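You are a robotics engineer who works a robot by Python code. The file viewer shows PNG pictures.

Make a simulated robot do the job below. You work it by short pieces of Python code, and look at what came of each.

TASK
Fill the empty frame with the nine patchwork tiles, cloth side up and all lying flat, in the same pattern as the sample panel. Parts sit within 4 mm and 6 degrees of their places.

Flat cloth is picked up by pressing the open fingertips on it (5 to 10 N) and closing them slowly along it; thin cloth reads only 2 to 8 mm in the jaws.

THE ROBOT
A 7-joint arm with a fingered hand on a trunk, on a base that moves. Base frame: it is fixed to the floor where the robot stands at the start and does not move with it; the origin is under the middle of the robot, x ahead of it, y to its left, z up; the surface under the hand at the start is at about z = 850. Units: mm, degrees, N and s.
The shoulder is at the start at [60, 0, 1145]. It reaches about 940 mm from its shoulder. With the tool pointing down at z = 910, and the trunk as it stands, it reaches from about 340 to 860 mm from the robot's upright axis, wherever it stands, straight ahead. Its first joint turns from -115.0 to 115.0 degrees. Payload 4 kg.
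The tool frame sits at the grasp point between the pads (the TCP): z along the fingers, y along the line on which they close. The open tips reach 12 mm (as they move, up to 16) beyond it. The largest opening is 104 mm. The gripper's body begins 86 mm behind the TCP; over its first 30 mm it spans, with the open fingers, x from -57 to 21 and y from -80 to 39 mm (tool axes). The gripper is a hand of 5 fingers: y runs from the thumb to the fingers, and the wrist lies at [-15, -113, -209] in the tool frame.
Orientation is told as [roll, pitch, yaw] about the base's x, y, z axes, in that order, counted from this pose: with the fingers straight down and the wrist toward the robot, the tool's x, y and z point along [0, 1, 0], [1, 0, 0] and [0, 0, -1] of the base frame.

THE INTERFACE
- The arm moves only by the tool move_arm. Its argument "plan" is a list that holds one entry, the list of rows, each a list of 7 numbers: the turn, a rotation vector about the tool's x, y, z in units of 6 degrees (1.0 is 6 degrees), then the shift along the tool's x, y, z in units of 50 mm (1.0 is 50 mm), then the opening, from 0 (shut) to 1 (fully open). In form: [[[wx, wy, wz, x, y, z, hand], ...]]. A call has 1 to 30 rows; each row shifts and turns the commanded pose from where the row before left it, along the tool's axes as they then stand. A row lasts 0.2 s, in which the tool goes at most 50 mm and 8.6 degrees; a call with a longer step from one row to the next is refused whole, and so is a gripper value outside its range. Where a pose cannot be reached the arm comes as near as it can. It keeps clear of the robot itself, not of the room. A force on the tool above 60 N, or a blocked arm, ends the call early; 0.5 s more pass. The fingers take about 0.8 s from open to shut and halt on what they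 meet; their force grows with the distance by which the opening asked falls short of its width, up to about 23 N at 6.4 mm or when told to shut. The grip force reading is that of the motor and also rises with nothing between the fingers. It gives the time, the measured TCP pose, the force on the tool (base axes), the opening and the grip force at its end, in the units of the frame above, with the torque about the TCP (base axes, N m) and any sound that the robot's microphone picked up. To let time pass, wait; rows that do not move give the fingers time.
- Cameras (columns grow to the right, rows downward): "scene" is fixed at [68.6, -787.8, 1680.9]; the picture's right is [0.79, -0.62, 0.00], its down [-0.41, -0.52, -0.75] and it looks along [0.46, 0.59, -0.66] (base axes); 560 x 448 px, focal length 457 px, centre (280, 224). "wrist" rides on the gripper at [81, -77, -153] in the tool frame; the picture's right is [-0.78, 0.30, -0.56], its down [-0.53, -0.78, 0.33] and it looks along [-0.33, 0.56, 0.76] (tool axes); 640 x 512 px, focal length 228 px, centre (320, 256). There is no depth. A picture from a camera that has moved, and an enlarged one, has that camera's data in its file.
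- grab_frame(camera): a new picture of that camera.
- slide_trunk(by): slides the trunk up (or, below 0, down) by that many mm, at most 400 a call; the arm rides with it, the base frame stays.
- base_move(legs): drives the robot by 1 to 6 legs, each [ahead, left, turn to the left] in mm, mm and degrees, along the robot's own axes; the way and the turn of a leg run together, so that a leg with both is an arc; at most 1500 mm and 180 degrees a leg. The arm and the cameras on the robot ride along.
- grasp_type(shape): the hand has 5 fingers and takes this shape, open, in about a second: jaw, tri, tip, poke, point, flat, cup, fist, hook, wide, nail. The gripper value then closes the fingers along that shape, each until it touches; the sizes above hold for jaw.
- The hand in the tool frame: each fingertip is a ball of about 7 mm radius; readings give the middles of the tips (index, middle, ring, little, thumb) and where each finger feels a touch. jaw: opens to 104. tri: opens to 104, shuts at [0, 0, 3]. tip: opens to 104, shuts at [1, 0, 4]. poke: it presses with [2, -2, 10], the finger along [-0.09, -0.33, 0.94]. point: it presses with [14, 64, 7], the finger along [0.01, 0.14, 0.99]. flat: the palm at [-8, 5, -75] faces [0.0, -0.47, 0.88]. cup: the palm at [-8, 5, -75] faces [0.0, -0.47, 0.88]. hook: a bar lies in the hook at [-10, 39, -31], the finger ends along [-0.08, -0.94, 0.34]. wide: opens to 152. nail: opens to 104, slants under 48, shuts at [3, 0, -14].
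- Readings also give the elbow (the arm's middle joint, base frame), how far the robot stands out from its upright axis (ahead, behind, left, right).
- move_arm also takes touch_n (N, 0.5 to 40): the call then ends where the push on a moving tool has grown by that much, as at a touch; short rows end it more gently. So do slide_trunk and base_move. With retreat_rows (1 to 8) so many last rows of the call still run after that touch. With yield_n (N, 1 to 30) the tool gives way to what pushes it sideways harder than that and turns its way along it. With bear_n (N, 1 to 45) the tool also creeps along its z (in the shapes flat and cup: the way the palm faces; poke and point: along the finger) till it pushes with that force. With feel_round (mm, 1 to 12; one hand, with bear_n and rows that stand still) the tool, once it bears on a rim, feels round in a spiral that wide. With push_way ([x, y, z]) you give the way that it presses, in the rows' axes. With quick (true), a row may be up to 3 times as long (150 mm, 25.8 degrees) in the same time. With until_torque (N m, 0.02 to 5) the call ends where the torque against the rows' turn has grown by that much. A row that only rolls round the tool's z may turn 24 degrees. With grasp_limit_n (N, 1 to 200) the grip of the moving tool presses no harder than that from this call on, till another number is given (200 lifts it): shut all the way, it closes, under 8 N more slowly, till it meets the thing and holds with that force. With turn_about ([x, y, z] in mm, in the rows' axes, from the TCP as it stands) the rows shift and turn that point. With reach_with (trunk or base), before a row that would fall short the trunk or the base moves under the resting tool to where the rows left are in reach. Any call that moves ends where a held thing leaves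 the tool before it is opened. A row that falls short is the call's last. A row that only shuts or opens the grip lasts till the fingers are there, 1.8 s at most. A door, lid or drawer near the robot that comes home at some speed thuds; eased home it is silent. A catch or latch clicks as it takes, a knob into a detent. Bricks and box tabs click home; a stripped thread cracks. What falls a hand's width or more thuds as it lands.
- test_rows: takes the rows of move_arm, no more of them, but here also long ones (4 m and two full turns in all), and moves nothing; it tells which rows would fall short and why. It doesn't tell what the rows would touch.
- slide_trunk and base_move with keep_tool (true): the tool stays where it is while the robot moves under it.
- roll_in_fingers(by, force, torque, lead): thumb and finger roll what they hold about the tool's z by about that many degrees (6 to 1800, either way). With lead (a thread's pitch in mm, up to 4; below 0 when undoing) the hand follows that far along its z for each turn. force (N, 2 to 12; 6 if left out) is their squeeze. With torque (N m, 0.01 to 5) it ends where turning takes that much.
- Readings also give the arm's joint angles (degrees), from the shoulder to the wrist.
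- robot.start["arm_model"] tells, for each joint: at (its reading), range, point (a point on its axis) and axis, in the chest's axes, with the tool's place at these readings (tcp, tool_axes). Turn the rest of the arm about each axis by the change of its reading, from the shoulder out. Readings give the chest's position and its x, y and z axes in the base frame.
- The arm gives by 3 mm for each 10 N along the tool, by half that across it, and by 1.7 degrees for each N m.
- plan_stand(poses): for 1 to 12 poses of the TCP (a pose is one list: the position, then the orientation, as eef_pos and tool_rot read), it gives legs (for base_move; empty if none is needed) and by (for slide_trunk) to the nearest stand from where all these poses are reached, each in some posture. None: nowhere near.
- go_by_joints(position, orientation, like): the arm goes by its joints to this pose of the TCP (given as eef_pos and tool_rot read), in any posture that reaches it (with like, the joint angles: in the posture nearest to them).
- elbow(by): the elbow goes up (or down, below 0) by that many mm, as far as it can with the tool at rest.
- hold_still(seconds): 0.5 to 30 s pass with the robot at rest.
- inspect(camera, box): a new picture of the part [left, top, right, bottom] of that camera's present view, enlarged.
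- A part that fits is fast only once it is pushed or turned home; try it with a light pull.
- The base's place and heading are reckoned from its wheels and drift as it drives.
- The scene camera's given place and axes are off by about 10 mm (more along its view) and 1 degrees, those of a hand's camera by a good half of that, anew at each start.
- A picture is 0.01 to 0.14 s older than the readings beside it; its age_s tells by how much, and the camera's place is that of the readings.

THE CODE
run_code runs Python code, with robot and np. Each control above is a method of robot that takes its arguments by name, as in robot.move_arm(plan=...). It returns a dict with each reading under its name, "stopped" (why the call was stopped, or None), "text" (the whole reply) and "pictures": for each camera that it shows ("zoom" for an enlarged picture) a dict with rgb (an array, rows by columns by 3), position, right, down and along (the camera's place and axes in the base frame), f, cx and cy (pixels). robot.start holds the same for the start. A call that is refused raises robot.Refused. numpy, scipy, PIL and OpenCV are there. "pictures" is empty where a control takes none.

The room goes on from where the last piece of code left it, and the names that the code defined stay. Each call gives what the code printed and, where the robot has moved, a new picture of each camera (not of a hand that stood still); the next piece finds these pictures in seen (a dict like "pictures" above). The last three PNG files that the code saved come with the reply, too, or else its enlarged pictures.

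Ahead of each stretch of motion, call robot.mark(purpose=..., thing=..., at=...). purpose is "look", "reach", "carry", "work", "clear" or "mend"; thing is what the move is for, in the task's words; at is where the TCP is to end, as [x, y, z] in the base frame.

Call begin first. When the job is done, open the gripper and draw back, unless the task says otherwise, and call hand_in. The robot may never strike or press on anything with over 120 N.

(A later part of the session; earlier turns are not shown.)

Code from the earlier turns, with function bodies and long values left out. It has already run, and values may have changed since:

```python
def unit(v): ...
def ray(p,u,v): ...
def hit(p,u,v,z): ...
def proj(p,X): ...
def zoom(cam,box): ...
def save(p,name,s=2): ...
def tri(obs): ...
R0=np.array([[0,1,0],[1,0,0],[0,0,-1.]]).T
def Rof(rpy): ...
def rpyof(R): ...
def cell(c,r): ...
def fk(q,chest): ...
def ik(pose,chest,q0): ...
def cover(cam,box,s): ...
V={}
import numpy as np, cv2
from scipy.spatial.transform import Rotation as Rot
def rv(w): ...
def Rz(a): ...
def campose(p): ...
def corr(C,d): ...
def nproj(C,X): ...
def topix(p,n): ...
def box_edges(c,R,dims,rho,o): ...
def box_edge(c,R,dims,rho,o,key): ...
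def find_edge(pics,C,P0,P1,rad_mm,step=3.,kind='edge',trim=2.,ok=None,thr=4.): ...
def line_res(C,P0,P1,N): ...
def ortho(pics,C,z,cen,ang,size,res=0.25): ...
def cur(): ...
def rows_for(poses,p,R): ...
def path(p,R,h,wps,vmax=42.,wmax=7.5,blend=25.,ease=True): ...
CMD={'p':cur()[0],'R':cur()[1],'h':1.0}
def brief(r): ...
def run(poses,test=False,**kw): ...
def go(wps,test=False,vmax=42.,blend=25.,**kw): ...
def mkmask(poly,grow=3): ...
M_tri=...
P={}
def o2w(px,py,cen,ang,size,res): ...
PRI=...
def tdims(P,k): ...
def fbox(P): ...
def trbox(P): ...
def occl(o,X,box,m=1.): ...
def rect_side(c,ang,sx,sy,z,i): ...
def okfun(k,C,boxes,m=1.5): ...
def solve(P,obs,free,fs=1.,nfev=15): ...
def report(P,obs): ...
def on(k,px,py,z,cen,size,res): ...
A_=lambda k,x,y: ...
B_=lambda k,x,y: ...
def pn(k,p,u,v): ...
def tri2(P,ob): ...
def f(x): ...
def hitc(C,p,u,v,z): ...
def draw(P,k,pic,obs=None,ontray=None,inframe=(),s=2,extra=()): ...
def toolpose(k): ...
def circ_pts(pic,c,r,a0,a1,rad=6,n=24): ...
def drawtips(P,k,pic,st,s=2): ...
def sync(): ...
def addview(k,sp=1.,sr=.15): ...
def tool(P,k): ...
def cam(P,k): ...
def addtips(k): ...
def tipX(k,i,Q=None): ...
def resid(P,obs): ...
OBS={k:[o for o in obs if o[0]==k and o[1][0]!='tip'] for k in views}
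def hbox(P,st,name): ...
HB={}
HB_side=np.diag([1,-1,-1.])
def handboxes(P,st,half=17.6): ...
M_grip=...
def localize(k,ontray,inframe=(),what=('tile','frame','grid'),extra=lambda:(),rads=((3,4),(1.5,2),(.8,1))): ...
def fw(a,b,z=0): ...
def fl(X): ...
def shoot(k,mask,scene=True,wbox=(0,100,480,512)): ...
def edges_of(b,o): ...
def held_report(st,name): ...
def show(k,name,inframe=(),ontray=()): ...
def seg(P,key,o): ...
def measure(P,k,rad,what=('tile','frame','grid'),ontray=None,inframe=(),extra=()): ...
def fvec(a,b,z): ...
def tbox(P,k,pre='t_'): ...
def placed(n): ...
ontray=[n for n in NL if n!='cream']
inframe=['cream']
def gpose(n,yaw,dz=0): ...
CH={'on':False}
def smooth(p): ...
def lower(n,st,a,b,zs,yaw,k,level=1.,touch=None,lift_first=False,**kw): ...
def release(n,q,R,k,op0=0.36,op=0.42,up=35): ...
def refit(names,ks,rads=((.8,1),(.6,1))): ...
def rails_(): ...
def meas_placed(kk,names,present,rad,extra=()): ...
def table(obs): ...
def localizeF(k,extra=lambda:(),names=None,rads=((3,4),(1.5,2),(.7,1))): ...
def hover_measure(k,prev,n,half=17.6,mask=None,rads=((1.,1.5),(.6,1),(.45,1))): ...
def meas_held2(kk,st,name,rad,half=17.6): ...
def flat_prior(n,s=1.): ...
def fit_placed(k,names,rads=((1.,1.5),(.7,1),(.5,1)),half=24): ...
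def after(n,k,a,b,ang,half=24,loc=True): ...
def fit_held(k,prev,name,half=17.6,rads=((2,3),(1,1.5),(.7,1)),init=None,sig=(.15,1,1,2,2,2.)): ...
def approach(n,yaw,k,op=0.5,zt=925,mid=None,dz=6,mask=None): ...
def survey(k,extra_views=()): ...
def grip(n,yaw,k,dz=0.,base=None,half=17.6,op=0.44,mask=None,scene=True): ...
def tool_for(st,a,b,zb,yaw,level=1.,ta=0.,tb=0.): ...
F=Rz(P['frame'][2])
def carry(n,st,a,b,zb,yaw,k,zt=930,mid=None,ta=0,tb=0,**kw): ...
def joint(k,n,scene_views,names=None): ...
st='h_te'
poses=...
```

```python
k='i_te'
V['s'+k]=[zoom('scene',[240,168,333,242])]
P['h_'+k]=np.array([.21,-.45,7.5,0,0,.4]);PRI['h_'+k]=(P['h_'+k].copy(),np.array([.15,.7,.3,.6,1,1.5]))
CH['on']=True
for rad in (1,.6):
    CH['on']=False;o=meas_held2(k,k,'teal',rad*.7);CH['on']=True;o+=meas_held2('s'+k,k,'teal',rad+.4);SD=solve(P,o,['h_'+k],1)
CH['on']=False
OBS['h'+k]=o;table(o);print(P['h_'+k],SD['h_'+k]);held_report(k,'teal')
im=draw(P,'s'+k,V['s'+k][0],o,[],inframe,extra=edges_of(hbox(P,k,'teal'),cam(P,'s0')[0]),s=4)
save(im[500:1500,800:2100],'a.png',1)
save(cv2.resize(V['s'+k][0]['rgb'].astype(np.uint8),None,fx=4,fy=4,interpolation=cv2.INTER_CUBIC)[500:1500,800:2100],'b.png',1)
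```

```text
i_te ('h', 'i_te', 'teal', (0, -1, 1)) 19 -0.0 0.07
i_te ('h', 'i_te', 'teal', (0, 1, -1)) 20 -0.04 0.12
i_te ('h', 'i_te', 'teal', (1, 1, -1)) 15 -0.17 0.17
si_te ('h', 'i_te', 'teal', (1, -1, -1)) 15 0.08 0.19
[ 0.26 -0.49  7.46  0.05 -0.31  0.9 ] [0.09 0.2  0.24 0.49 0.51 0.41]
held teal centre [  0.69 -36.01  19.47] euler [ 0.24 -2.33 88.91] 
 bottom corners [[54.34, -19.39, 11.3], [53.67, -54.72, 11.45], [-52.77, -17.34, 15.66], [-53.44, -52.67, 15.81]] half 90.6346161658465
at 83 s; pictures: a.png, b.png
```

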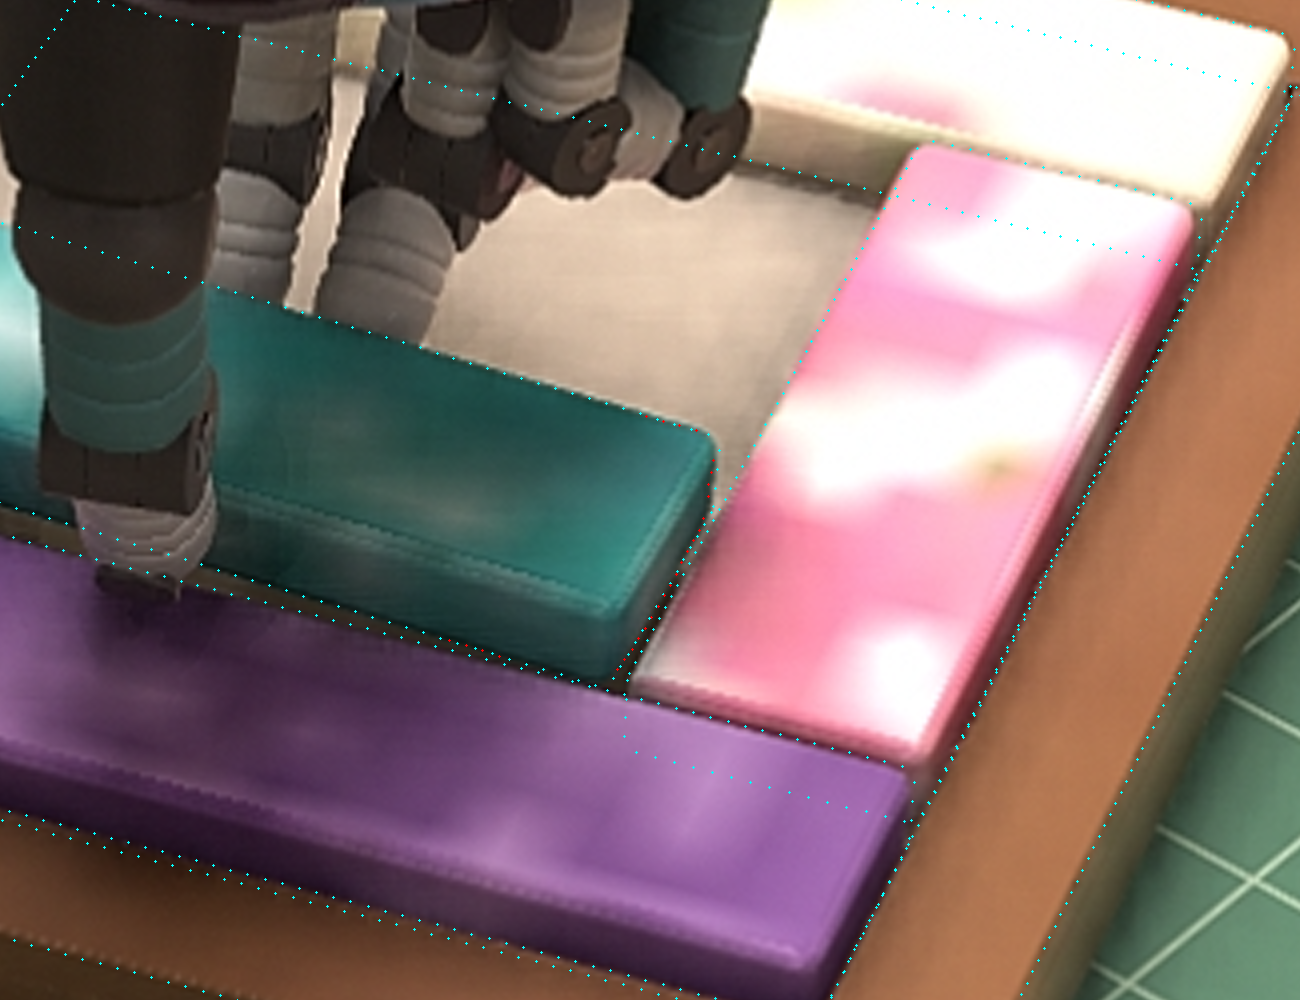

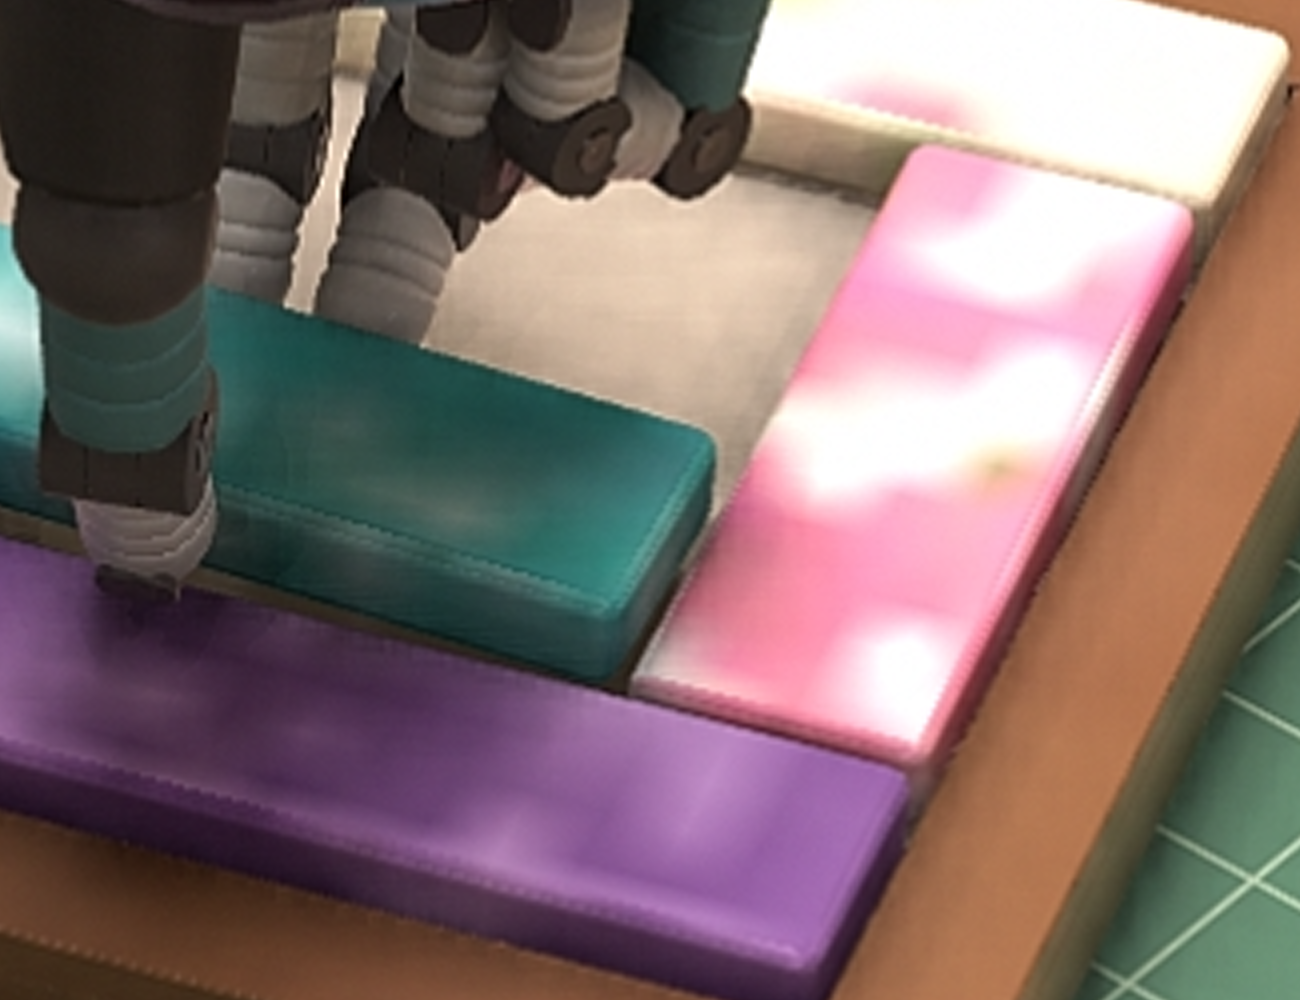

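```python
st='i_te';P['h_'+st][5]=0.7;CMD['p'],CMD['R']=tool(P,st)
poses=[(*tool_for(st,a,b,z,0.1,1,ta=t),0) for a,b,z,t in [(.6,-36.1,13.6,1.6),(.5,-36.3,13.3,.7),(.4,-36.5,12.8,0),(.4,-36.9,12.3,0)]]
robot.mark(purpose='carry',thing='teal tile',at=poses[-1][0].tolist())
run(poses,touch_n=4)
def hover_measure(k,prev,n,half=17.6,mask=None,rads=((1.,1.5),(.6,1)),sig=(.15,.7,.4,.8,1.5,1.5)):
    shoot(k,M_grip if mask is None else mask,wbox=(0,60,480,512));HB[k]=HB[prev];P['h_'+k]=P['h_'+prev].copy()
    p,R=localizeF(k,extra=lambda:[hbox(P,k,n)]);print('err(frame axes)',fl(p)-fl(CMD['p']),rpyof(R)-rpyof(CMD['R']))
    fit_held(k,prev,n,half,rads=rads,sig=sig);held_report(k,n);show(k,n,inframe)
    CMD['p'],CMD['R']=tool(P,k)
hover_measure('j_te',st,'teal',rads=((1.2,2),(.7,1)))
```

```text
stopped None; time_s 84.0; eef_pos [669.9, -23.1, 895.4]; tool_rot [0.3, -0.3, 31.9]; wrist_force [0.3, 1.0, 3.9]; moment [-0.05, 0.1, 0.01]; finger_gap 30.9; grip_force 7.6; fingertips [[8.5, 21.7, 3.8], [-9.1, 22.1, 3.5], [-25.0, -3.7, -65.0], [-37.0, -4.9, -69.4], [0.9, -24.4, 2.6]]; joint angles [68.2, 78.4, 67.5, 75.8, -45.3, 41.7, -45.2]; ['touch: [[7.6, 16.8, 4.1], [-9.2, 17.2, 3.9], -, -, [2.0, -21.3, 6.3]]', "joints allow a turn about the tool's z of: [210.0, -90.0]"]
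{('j_te', 'grid'): (141, 0.06), ('j_te', 'fout'): (48, 0.09), ('j_te', 'f_'): (166, 0.09)}
j_te tool [667.87 -22.38 896.34] [ 0.32 -0.1  31.96] noise [ 0.78 -0.2   0.36  0.07  0.03 -0.04] sd [0.06 0.06 0.07]
err(frame axes) [ 0.39 -0.45  0.75] [ 0.   -0.05 -0.21]
{('j_te', 'h'): (57, 0.06), ('sj_te', 'h'): (15, 0.16)}
h [ 0.09 -0.6   7.36 -0.1  -1.3   0.77] sd [0.09 0.21 0.29 0.7  0.58 0.45]
held teal centre [  0.96 -37.45  19.07] euler [-0.2   0.98 89.82] 
 bottom corners [[54.71, -19.93, 14.13], [54.61, -55.27, 14.01], [-52.49, -19.6, 12.3], [-52.6, -54.93, 12.18]] half 90.6346161658465
at 84 s; pictures: scene, wrist, a.png, b.png
```

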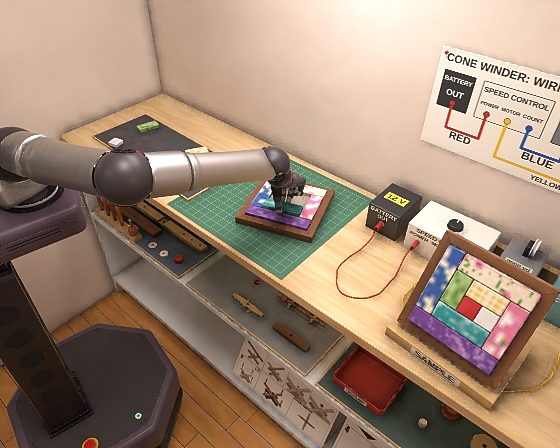

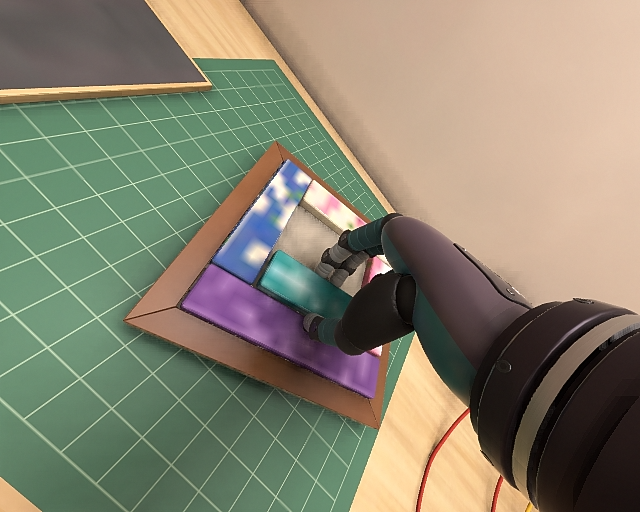

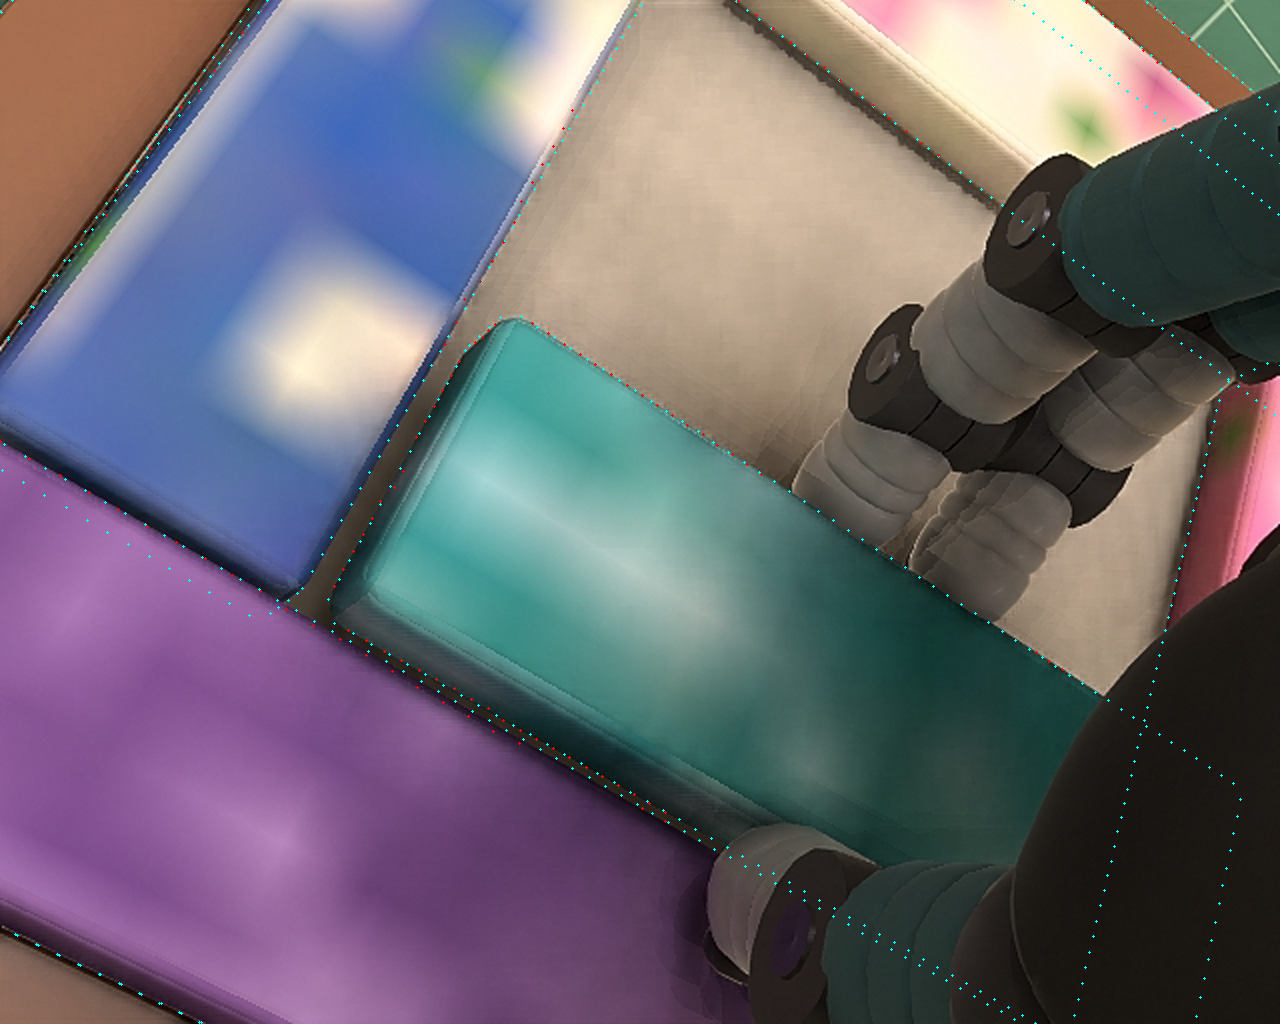

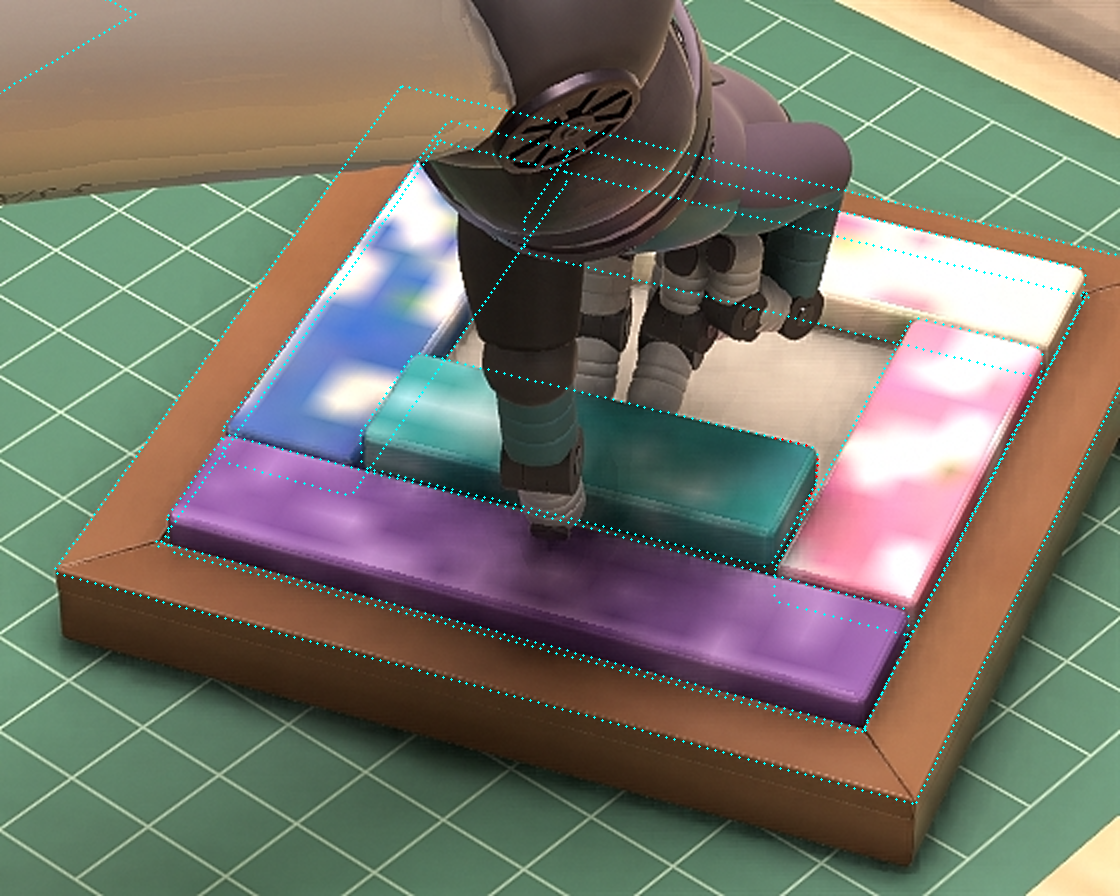

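```python
st='j_te'
poses=[(*tool_for(st,a,b,z,0.1,1,ta=t),0) for a,b,z,t in [(.5,-37.0,13.7,-.3),(0.0,-36.5,13.5,0.2)]]
robot.mark(purpose='carry',thing='teal tile',at=poses[-1][0].tolist())
run(poses)
hover_measure('k_te',st,'teal',rads=((1.2,2),(.7,1)))
z=zoom('scene',[240,168,333,242]);save(cv2.resize(z['rgb'].astype(np.uint8),None,fx=4,fy=4,interpolation=cv2.INTER_CUBIC)[600:1400,400:1800],'b.png',1)
```

```text
stopped None; time_s 84.7; eef_pos [670.1, -22.9, 895.4]; tool_rot [1.6, -0.2, 32.4]; wrist_force [0.7, -0.5, 1.6]; moment [-0.04, 0.07, 0.03]; finger_gap 30.8; grip_force 7.7; fingertips [[8.5, 21.7, 3.8], [-8.8, 22.4, 3.2], [-25.0, -3.7, -65.0], [-37.0, -4.9, -69.4], [0.9, -24.4, 2.6]]; joint angles [67.9, 79.0, 68.0, 74.5, -44.6, 43.4, -46.0]; ['touch: [[8.2, 16.5, 4.3], [-8.7, 17.1, 4.0], -, -, [0.6, -20.9, 6.8]]', "joints allow a turn about the tool's z of: [200.0, -80.0]"]
{('k_te', 'grid'): (140, 0.06), ('k_te', 'fout'): (50, 0.08), ('k_te', 'f_'): (171, 0.11)}
k_te tool [668.08 -22.14 896.3 ] [ 1.35 -0.01 32.38] noise [ 0.13 -1.39  0.42 -0.11 -0.06 -0.07] sd [0.06 0.06 0.07]
err(frame axes) [ 0.7  -0.68 -0.38] [-0.14 -0.09  0.14]
{('k_te', 'h'): (57, 0.08), ('sk_te', 'h'): (14, 0.09)}
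h [-0.04 -0.76  7.35 -0.2  -1.91  0.94] sd [0.09 0.22 0.29 0.71 0.59 0.47]
held teal centre [  0.85 -37.32  19.05] euler [-0.2   0.55 90.07] 
 bottom corners [[54.49, -19.56, 13.71], [54.54, -54.9, 13.59], [-52.72, -19.69, 12.67], [-52.68, -55.03, 12.55]] half 90.6346161658465
at 85 s; pictures: scene, wrist, a.png, b.png
```

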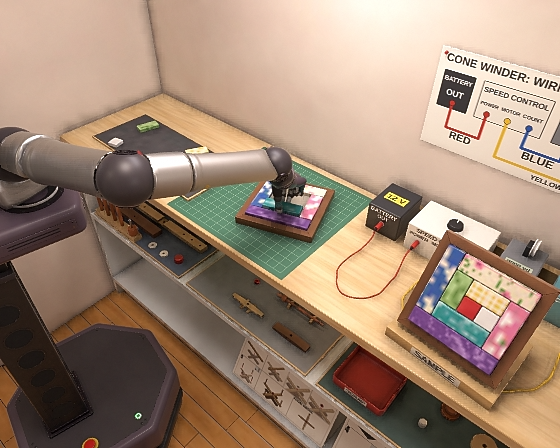

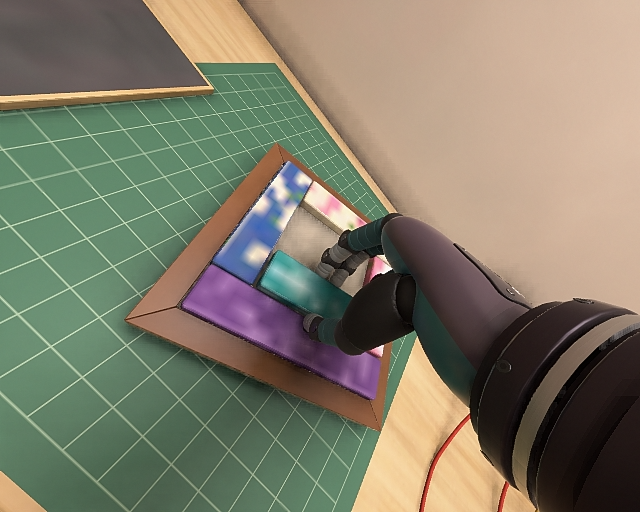

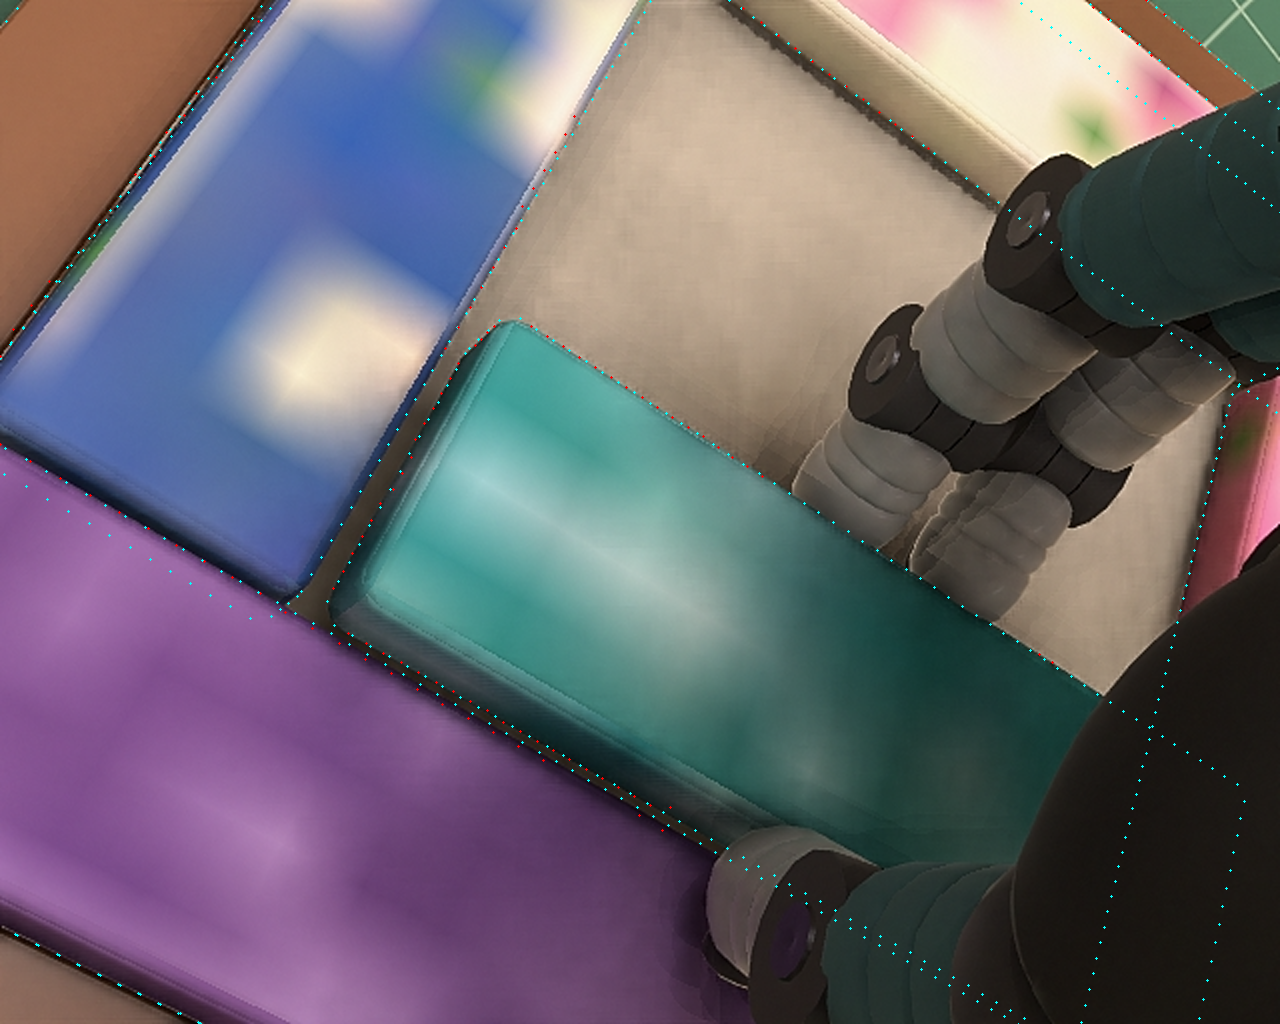

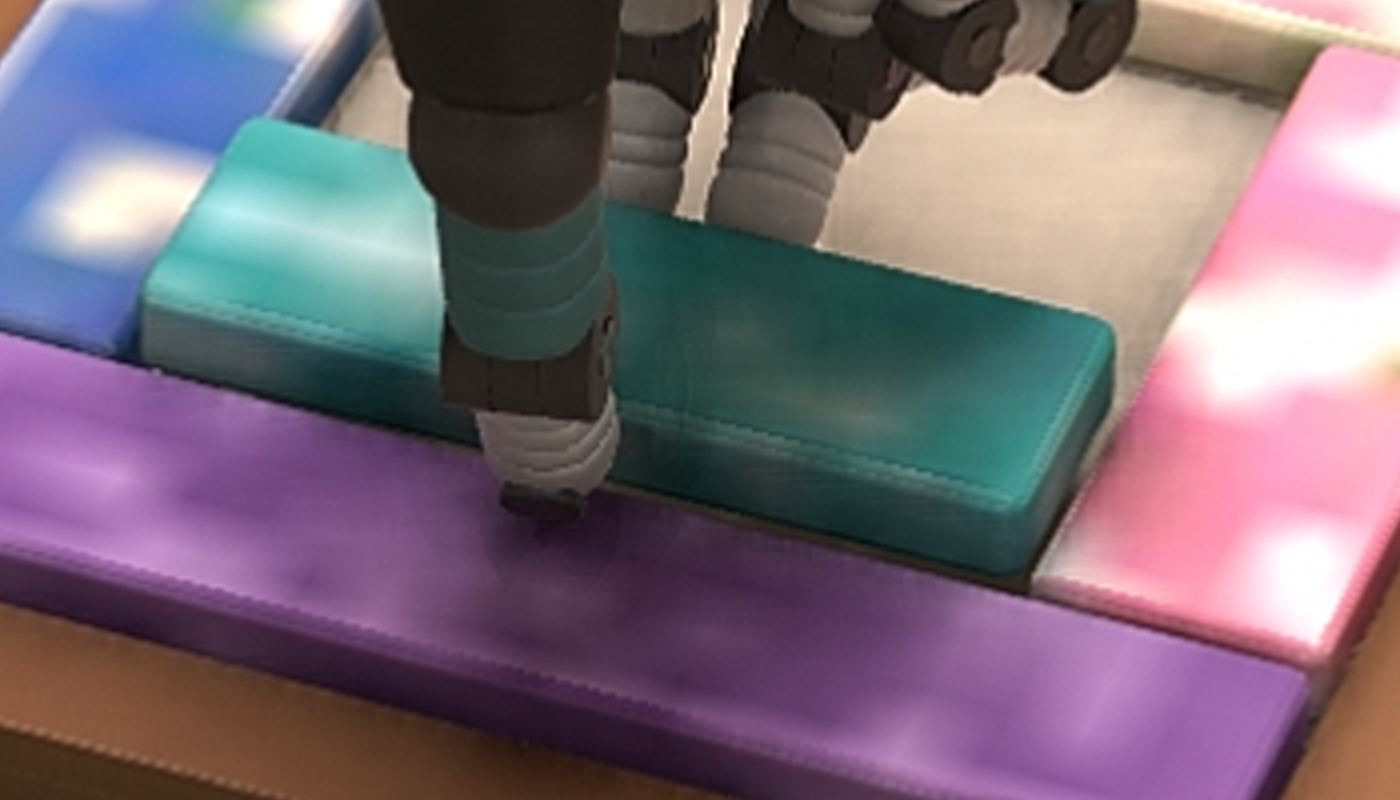

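```python
p,R=CMD['p'],CMD['R']
q=p+fvec(-0.35,0.25,1.6)
robot.mark(purpose='mend',thing='teal tile',at=q.tolist())
run([(p+fvec(0,0,1.6),R,0),(q,R,0)])
P['h_k_te'][4]=-1.2
hover_measure('l_te','k_te','teal',rads=((1.2,2),(.7,1)))
z=zoom('scene',[240,168,333,242]);save(cv2.resize(z['rgb'].astype(np.uint8),None,fx=4,fy=4,interpolation=cv2.INTER_CUBIC)[600:1400,400:1800],'b.png',1)
```

```text
stopped None; time_s 85.6; eef_pos [670.3, -22.6, 895.3]; tool_rot [1.6, -0.3, 32.4]; wrist_force [1.2, -0.1, -0.6]; moment [0.03, -0.02, -0.01]; finger_gap 32.4; grip_force 7.9; fingertips [[8.5, 21.7, 3.8], [-8.9, 21.3, 4.6], [-25.0, -3.7, -65.0], [-37.0, -4.9, -69.4], [0.2, -24.3, 3.0]]; joint angles [67.9, 79.1, 68.1, 74.5, -44.5, 43.5, -46.2]; ['touch: [[8.1, 17.0, 4.3], [-8.9, 17.7, 3.9], -, -, [0.5, -17.9, 1.7]]', "joints allow a turn about the tool's z of: [200.0, -80.0]"]
{('l_te', 'grid'): (140, 0.06), ('l_te', 'fout'): (49, 0.1), ('l_te', 'f_'): (178, 0.23)}
l_te tool [667.85 -21.58 897.03] [ 1.43 -0.16 32.47] noise [-0.64  0.15  0.42  0.02 -0.02  0.06] sd [0.06 0.06 0.08]
err(frame axes) [-0.24 -0.15 -0.87] [ 0.08 -0.16  0.09]
{('l_te', 'h'): (56, 0.06), ('sl_te', 'h'): (31, 0.25)}
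h [-0.19 -0.58  7.11  0.28 -2.16  0.56] sd [0.09 0.21 0.28 0.62 0.54 0.42]
held teal centre [  0.41 -37.02  20.01] euler [ 0.13  0.72 90.54] 
 bottom corners [[53.92, -18.86, 14.73], [54.25, -54.2, 14.81], [-53.29, -19.87, 13.38], [-52.95, -55.21, 13.45]] half 90.6346161658465
at 86 s; pictures: scene, wrist, a.png, b.png
```

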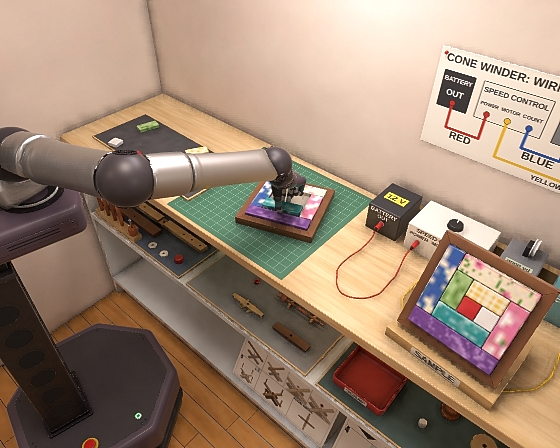

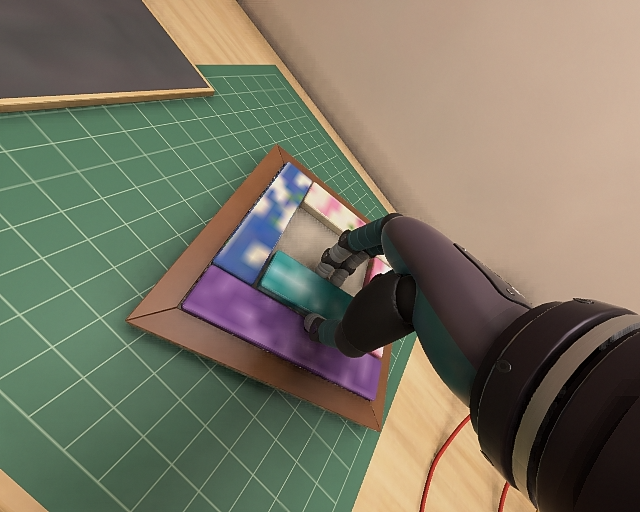

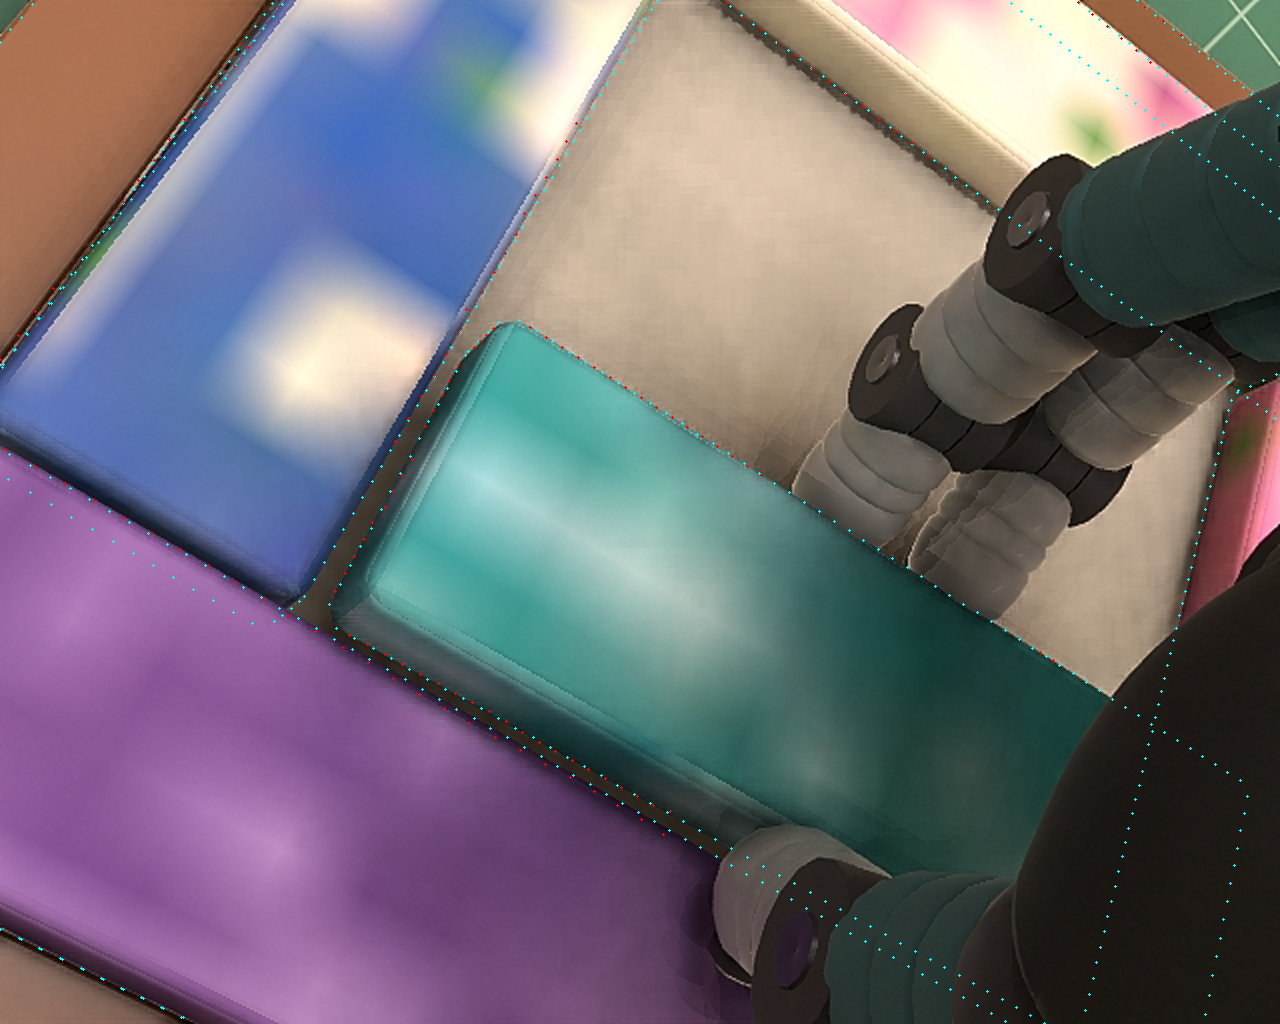

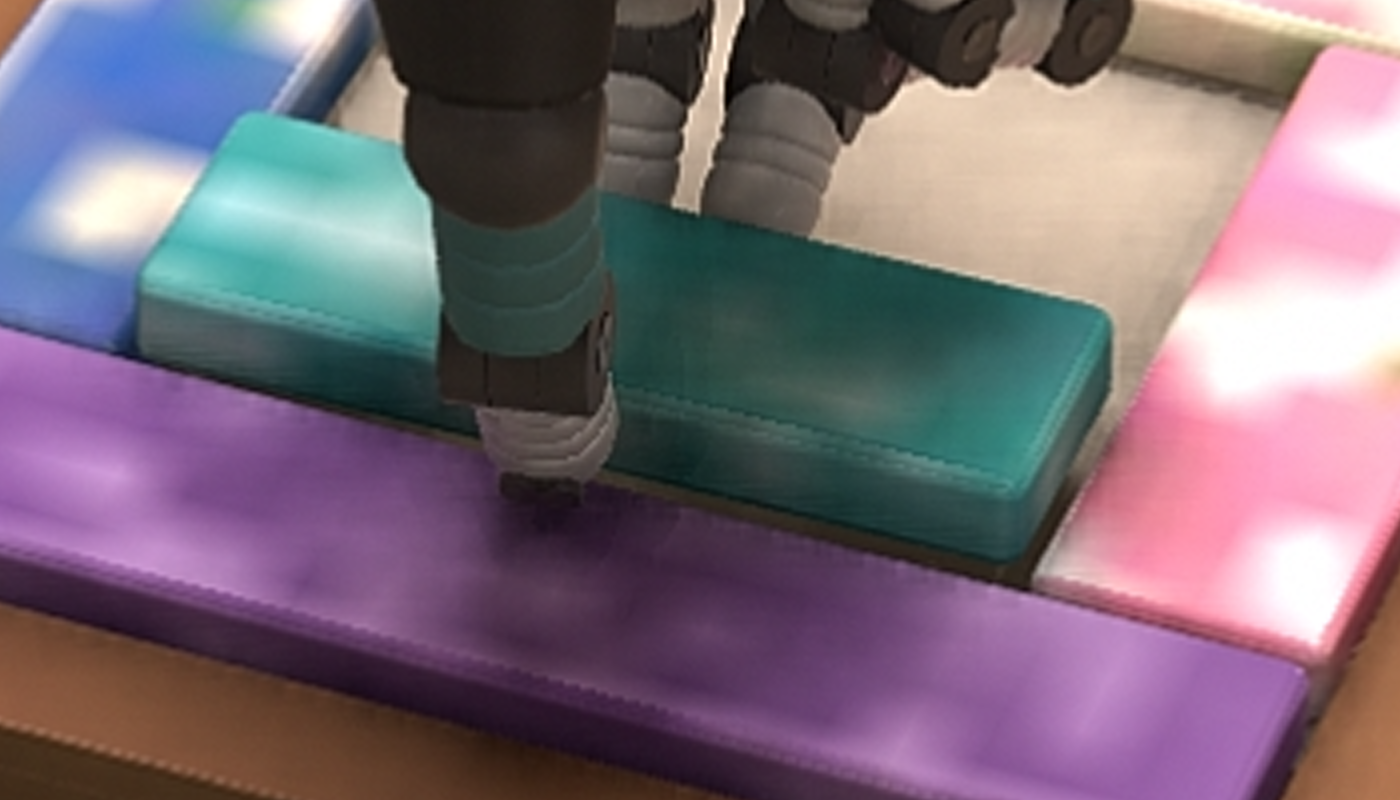

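```python
def release(n,q,R,k,ops=(0.30,0.335,0.37,0.42),up=35,mask=None,pre=True):
    if pre:
        robot.mark(purpose='carry',thing=n+' tile',at=q.tolist())
        run([(q,R,0),(q,R,0)])
    robot.mark(purpose='clear',thing=n+' tile',at=(q+[0,0,up]).tolist())
    op=ops[-1]
    run([(q,R,o) for o in ops[:-1]]+[(q+[0,0,1],R,op),(q+[0,0,10],R,op+.02),(q+[0,0,up-10],R,op+.04),(q+[0,0,up],R,op+.04)])
    shoot(k,M_tri if mask is None else mask,wbox=(0,60,480,512))
q=CMD['p']+fvec(-0.2,1.0,0)
release('teal',q,Rz(-0.4)@CMD['R'],'r_te')
after('teal','r_te',0.2,-36.3,90);table(OBS['hr_te'])
```

```text
stopped None; time_s 86.4; eef_pos [668.9, -20.9, 896.6]; tool_rot [1.6, -0.2, 32.0]; wrist_force [-0.3, 0.4, -0.3]; moment [0.03, 0.02, -0.02]; finger_gap 32.4; grip_force 7.8; fingertips [[8.5, 21.7, 3.8], [-8.9, 21.3, 4.6], [-25.0, -3.7, -65.0], [-37.0, -4.9, -69.4], [0.2, -24.3, 3.0]]; joint angles [67.8, 78.8, 67.9, 74.7, -44.4, 43.0, -45.4]; ['touch: [[7.8, 17.0, 3.7], [-8.9, 17.8, 4.3], -, -, [0.4, -17.9, 1.6]]', "joints allow a turn about the tool's z of: [200.0, -80.0]"]
stopped None; time_s 88.5; eef_pos [670.4, -19.9, 931.8]; tool_rot [1.6, -0.2, 31.9]; wrist_force [-0.3, 0.4, 0.3]; moment [0.01, -0.03, 0.0]; finger_gap 47.1; grip_force 0.0; fingertips [[8.6, 31.4, 4.1], [-9.2, 30.5, 3.8], [-25.1, -7.3, -56.1], [-35.9, -8.4, -62.4], [0.3, -31.7, 2.7]]; joint angles [68.2, 75.3, 69.3, 75.1, -42.6, 45.4, -44.4]; ["joints allow a turn about the tool's z of: [200.0, -80.0]"]
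{('r_te', 'grid'): (152, 0.06), ('r_te', 'fout'): (44, 0.09), ('r_te', 'f_'): (167, 0.19)}
r_te tool [669.51 -19.75 931.73] [ 1.51 -0.11 31.94] noise [-0.3   0.09  1.48  0.14 -0.04 -0.  ] sd [0.08 0.08 0.08]
err [-0.5   1.37 -0.3 ]
{('r_te', 'f_'): (36, 0.06), ('sr_te', 'f_'): (20, 0.04)}
teal centre [  0.12 -35.05] ang 1.21 a[-53.85 54.09] b[-53.85 -16.25] corners [[53.3, -16.2, 1.5], [54.1, -51.6, 1.5], [-53.9, -18.5, 1.5], [-53.1, -53.9, 1.5]] sd [0.16 0.16 0.27 0.18 0.15 0.1 ]
r_te ('f_', 'teal', (0, -1, 1)) 32 -0.04 0.14
sr_te ('f_', 'teal', (0, -1, 1)) 12 0.01 0.02
sr_te ('f_', 'teal', (1, 1, 1)) 8 0.17 0.05
at 88 s; pictures: scene, wrist, a.png, b.png
```

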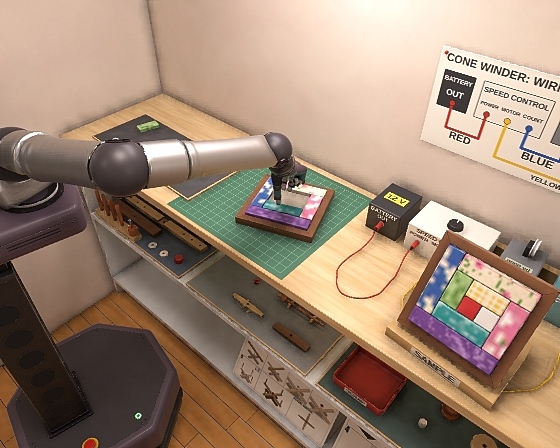

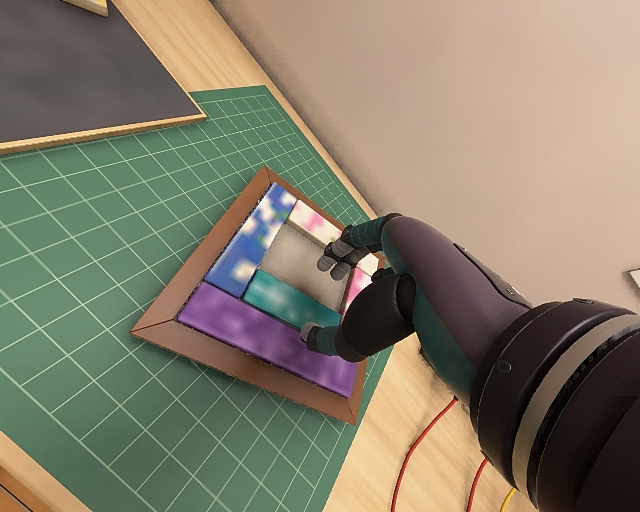

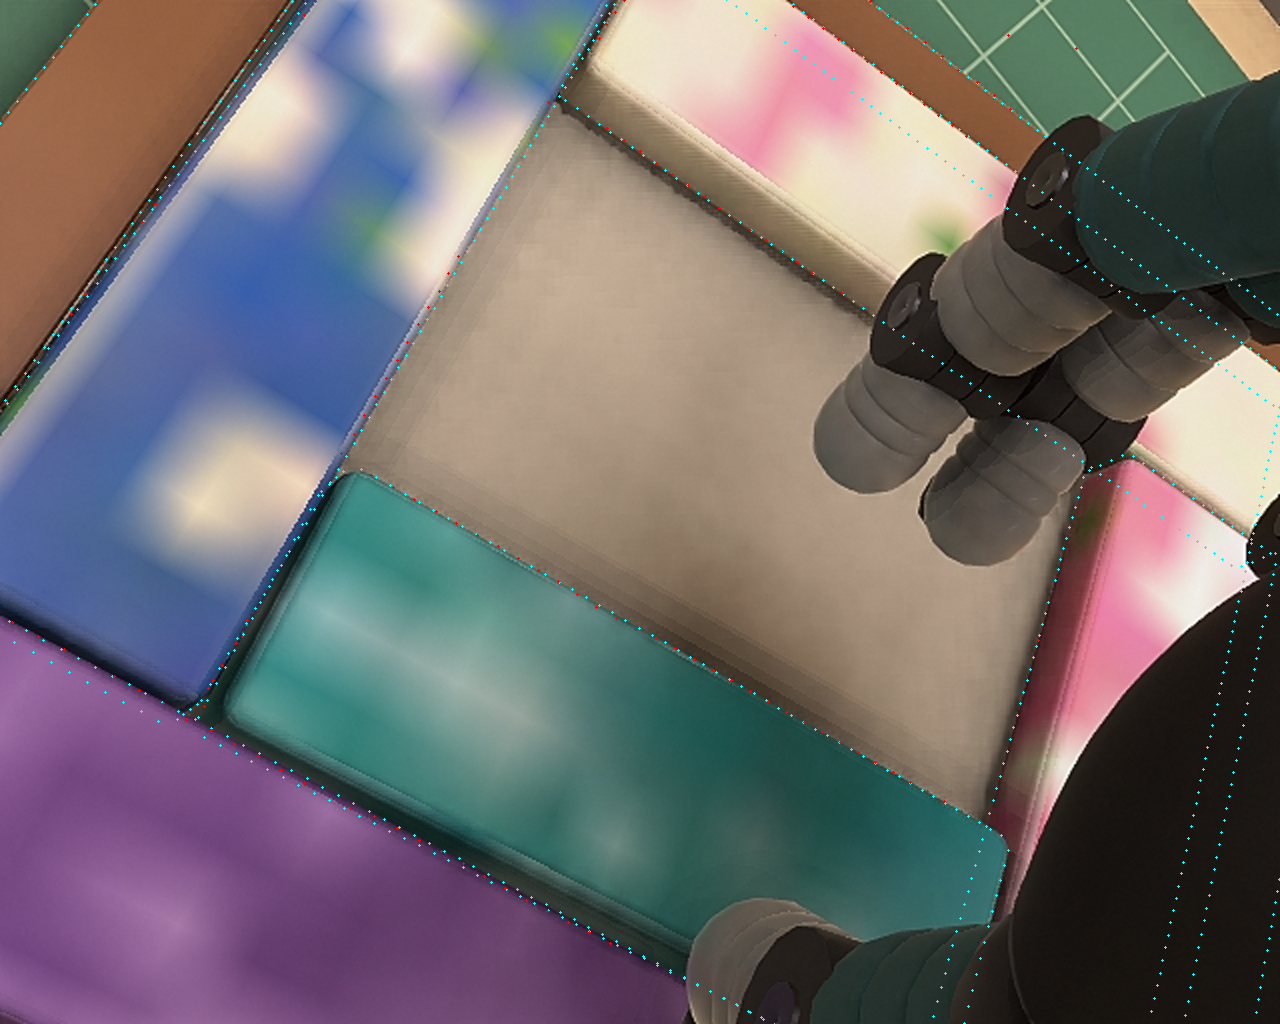

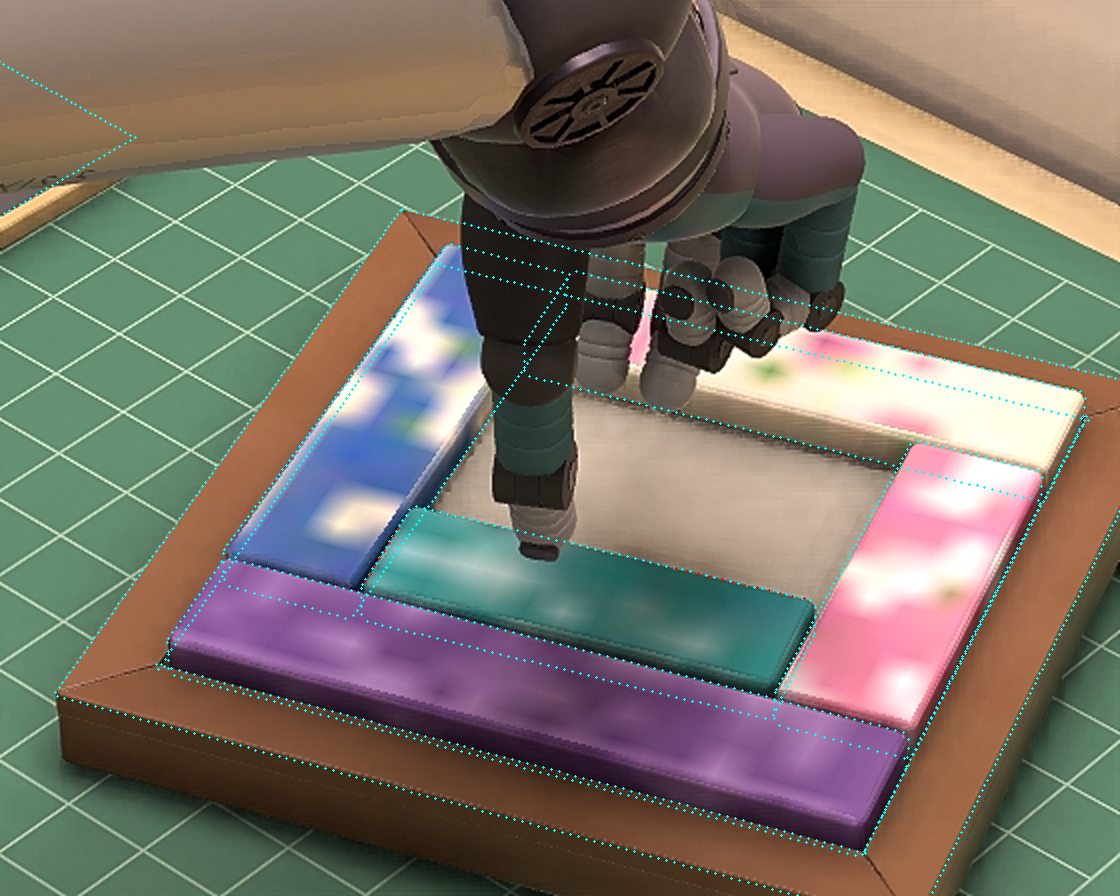

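```python
F=Rz(P['frame'][2]);Rp=F@rv([0,14,0])@F.T@Rof([0,0,P['frame'][2]])
fm=np.array([-.2,31,4.])
def fp(a,b,z): return fw(a,b,P['frame'][6]+z)-Rp@fm
print(fl(fp(8,-13,11)+Rp@[0,-31.7,2.7]))
h=CMD['h']
wps=[(fp(8,-6.5,26),Rp,h),(fp(8,-6.5,11),Rp,h)]
print(go(wps,test=True))
robot.mark(purpose='mend',thing='teal tile',at=fp(8,-13.2,11).tolist())
go(wps,vmax=20,blend=6)
shoot('m_te',M_tri,wbox=(0,60,480,512));p,R=localizeF('m_te');print('err',fl(p)-fl(CMD['p']),'fingers',fl(p+R@fm))
CMD['p'],CMD['R']=p,R
show('m_te',None,inframe)
```

```text
[  7.8  -73.52  27.43]
every row is in reach
fingertips at the last pose, as now bent (base frame): [[692.0, -6.0, 881.0], [701.0, -21.0, 881.0], [691.0, -46.0, 948.0], [696.0, -56.0, 954.0], [645.0, -45.0, 897.0]]
stopped None; time_s 89.7; eef_pos [672.0, -29.0, 891.9]; tool_rot [0.2, 14.3, 31.4]; wrist_force [-0.8, -0.4, 0.3]; moment [0.01, 0.0, 0.0]; finger_gap 47.1; grip_force 0.0; fingertips [[8.6, 31.4, 4.1], [-9.2, 30.5, 3.8], [-25.1, -7.5, -54.9], [-35.9, -8.4, -62.4], [0.3, -31.7, 2.7]]; joint angles [57.9, 74.2, 60.7, 67.7, -48.2, 51.7, -37.8]; ["joints allow a turn about the tool's z of: [170.0, -60.0]"]
{('m_te', 'grid'): (126, 0.06), ('m_te', 'fout'): (50, 0.14), ('m_te', 'f_'): (258, 0.16)}
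m_te tool [671.57 -28.54 893.09] [ 0.18 14.34 31.42] noise [-0.9  -0.16 -0.94  0.05 -0.06 -0.05] sd [0.06 0.06 0.07]
err [ 0.47 -1.3   0.79] fingers [ 8.43 -7.86 11.62]
at 90 s; pictures: scene, wrist, a.png, b.png
```

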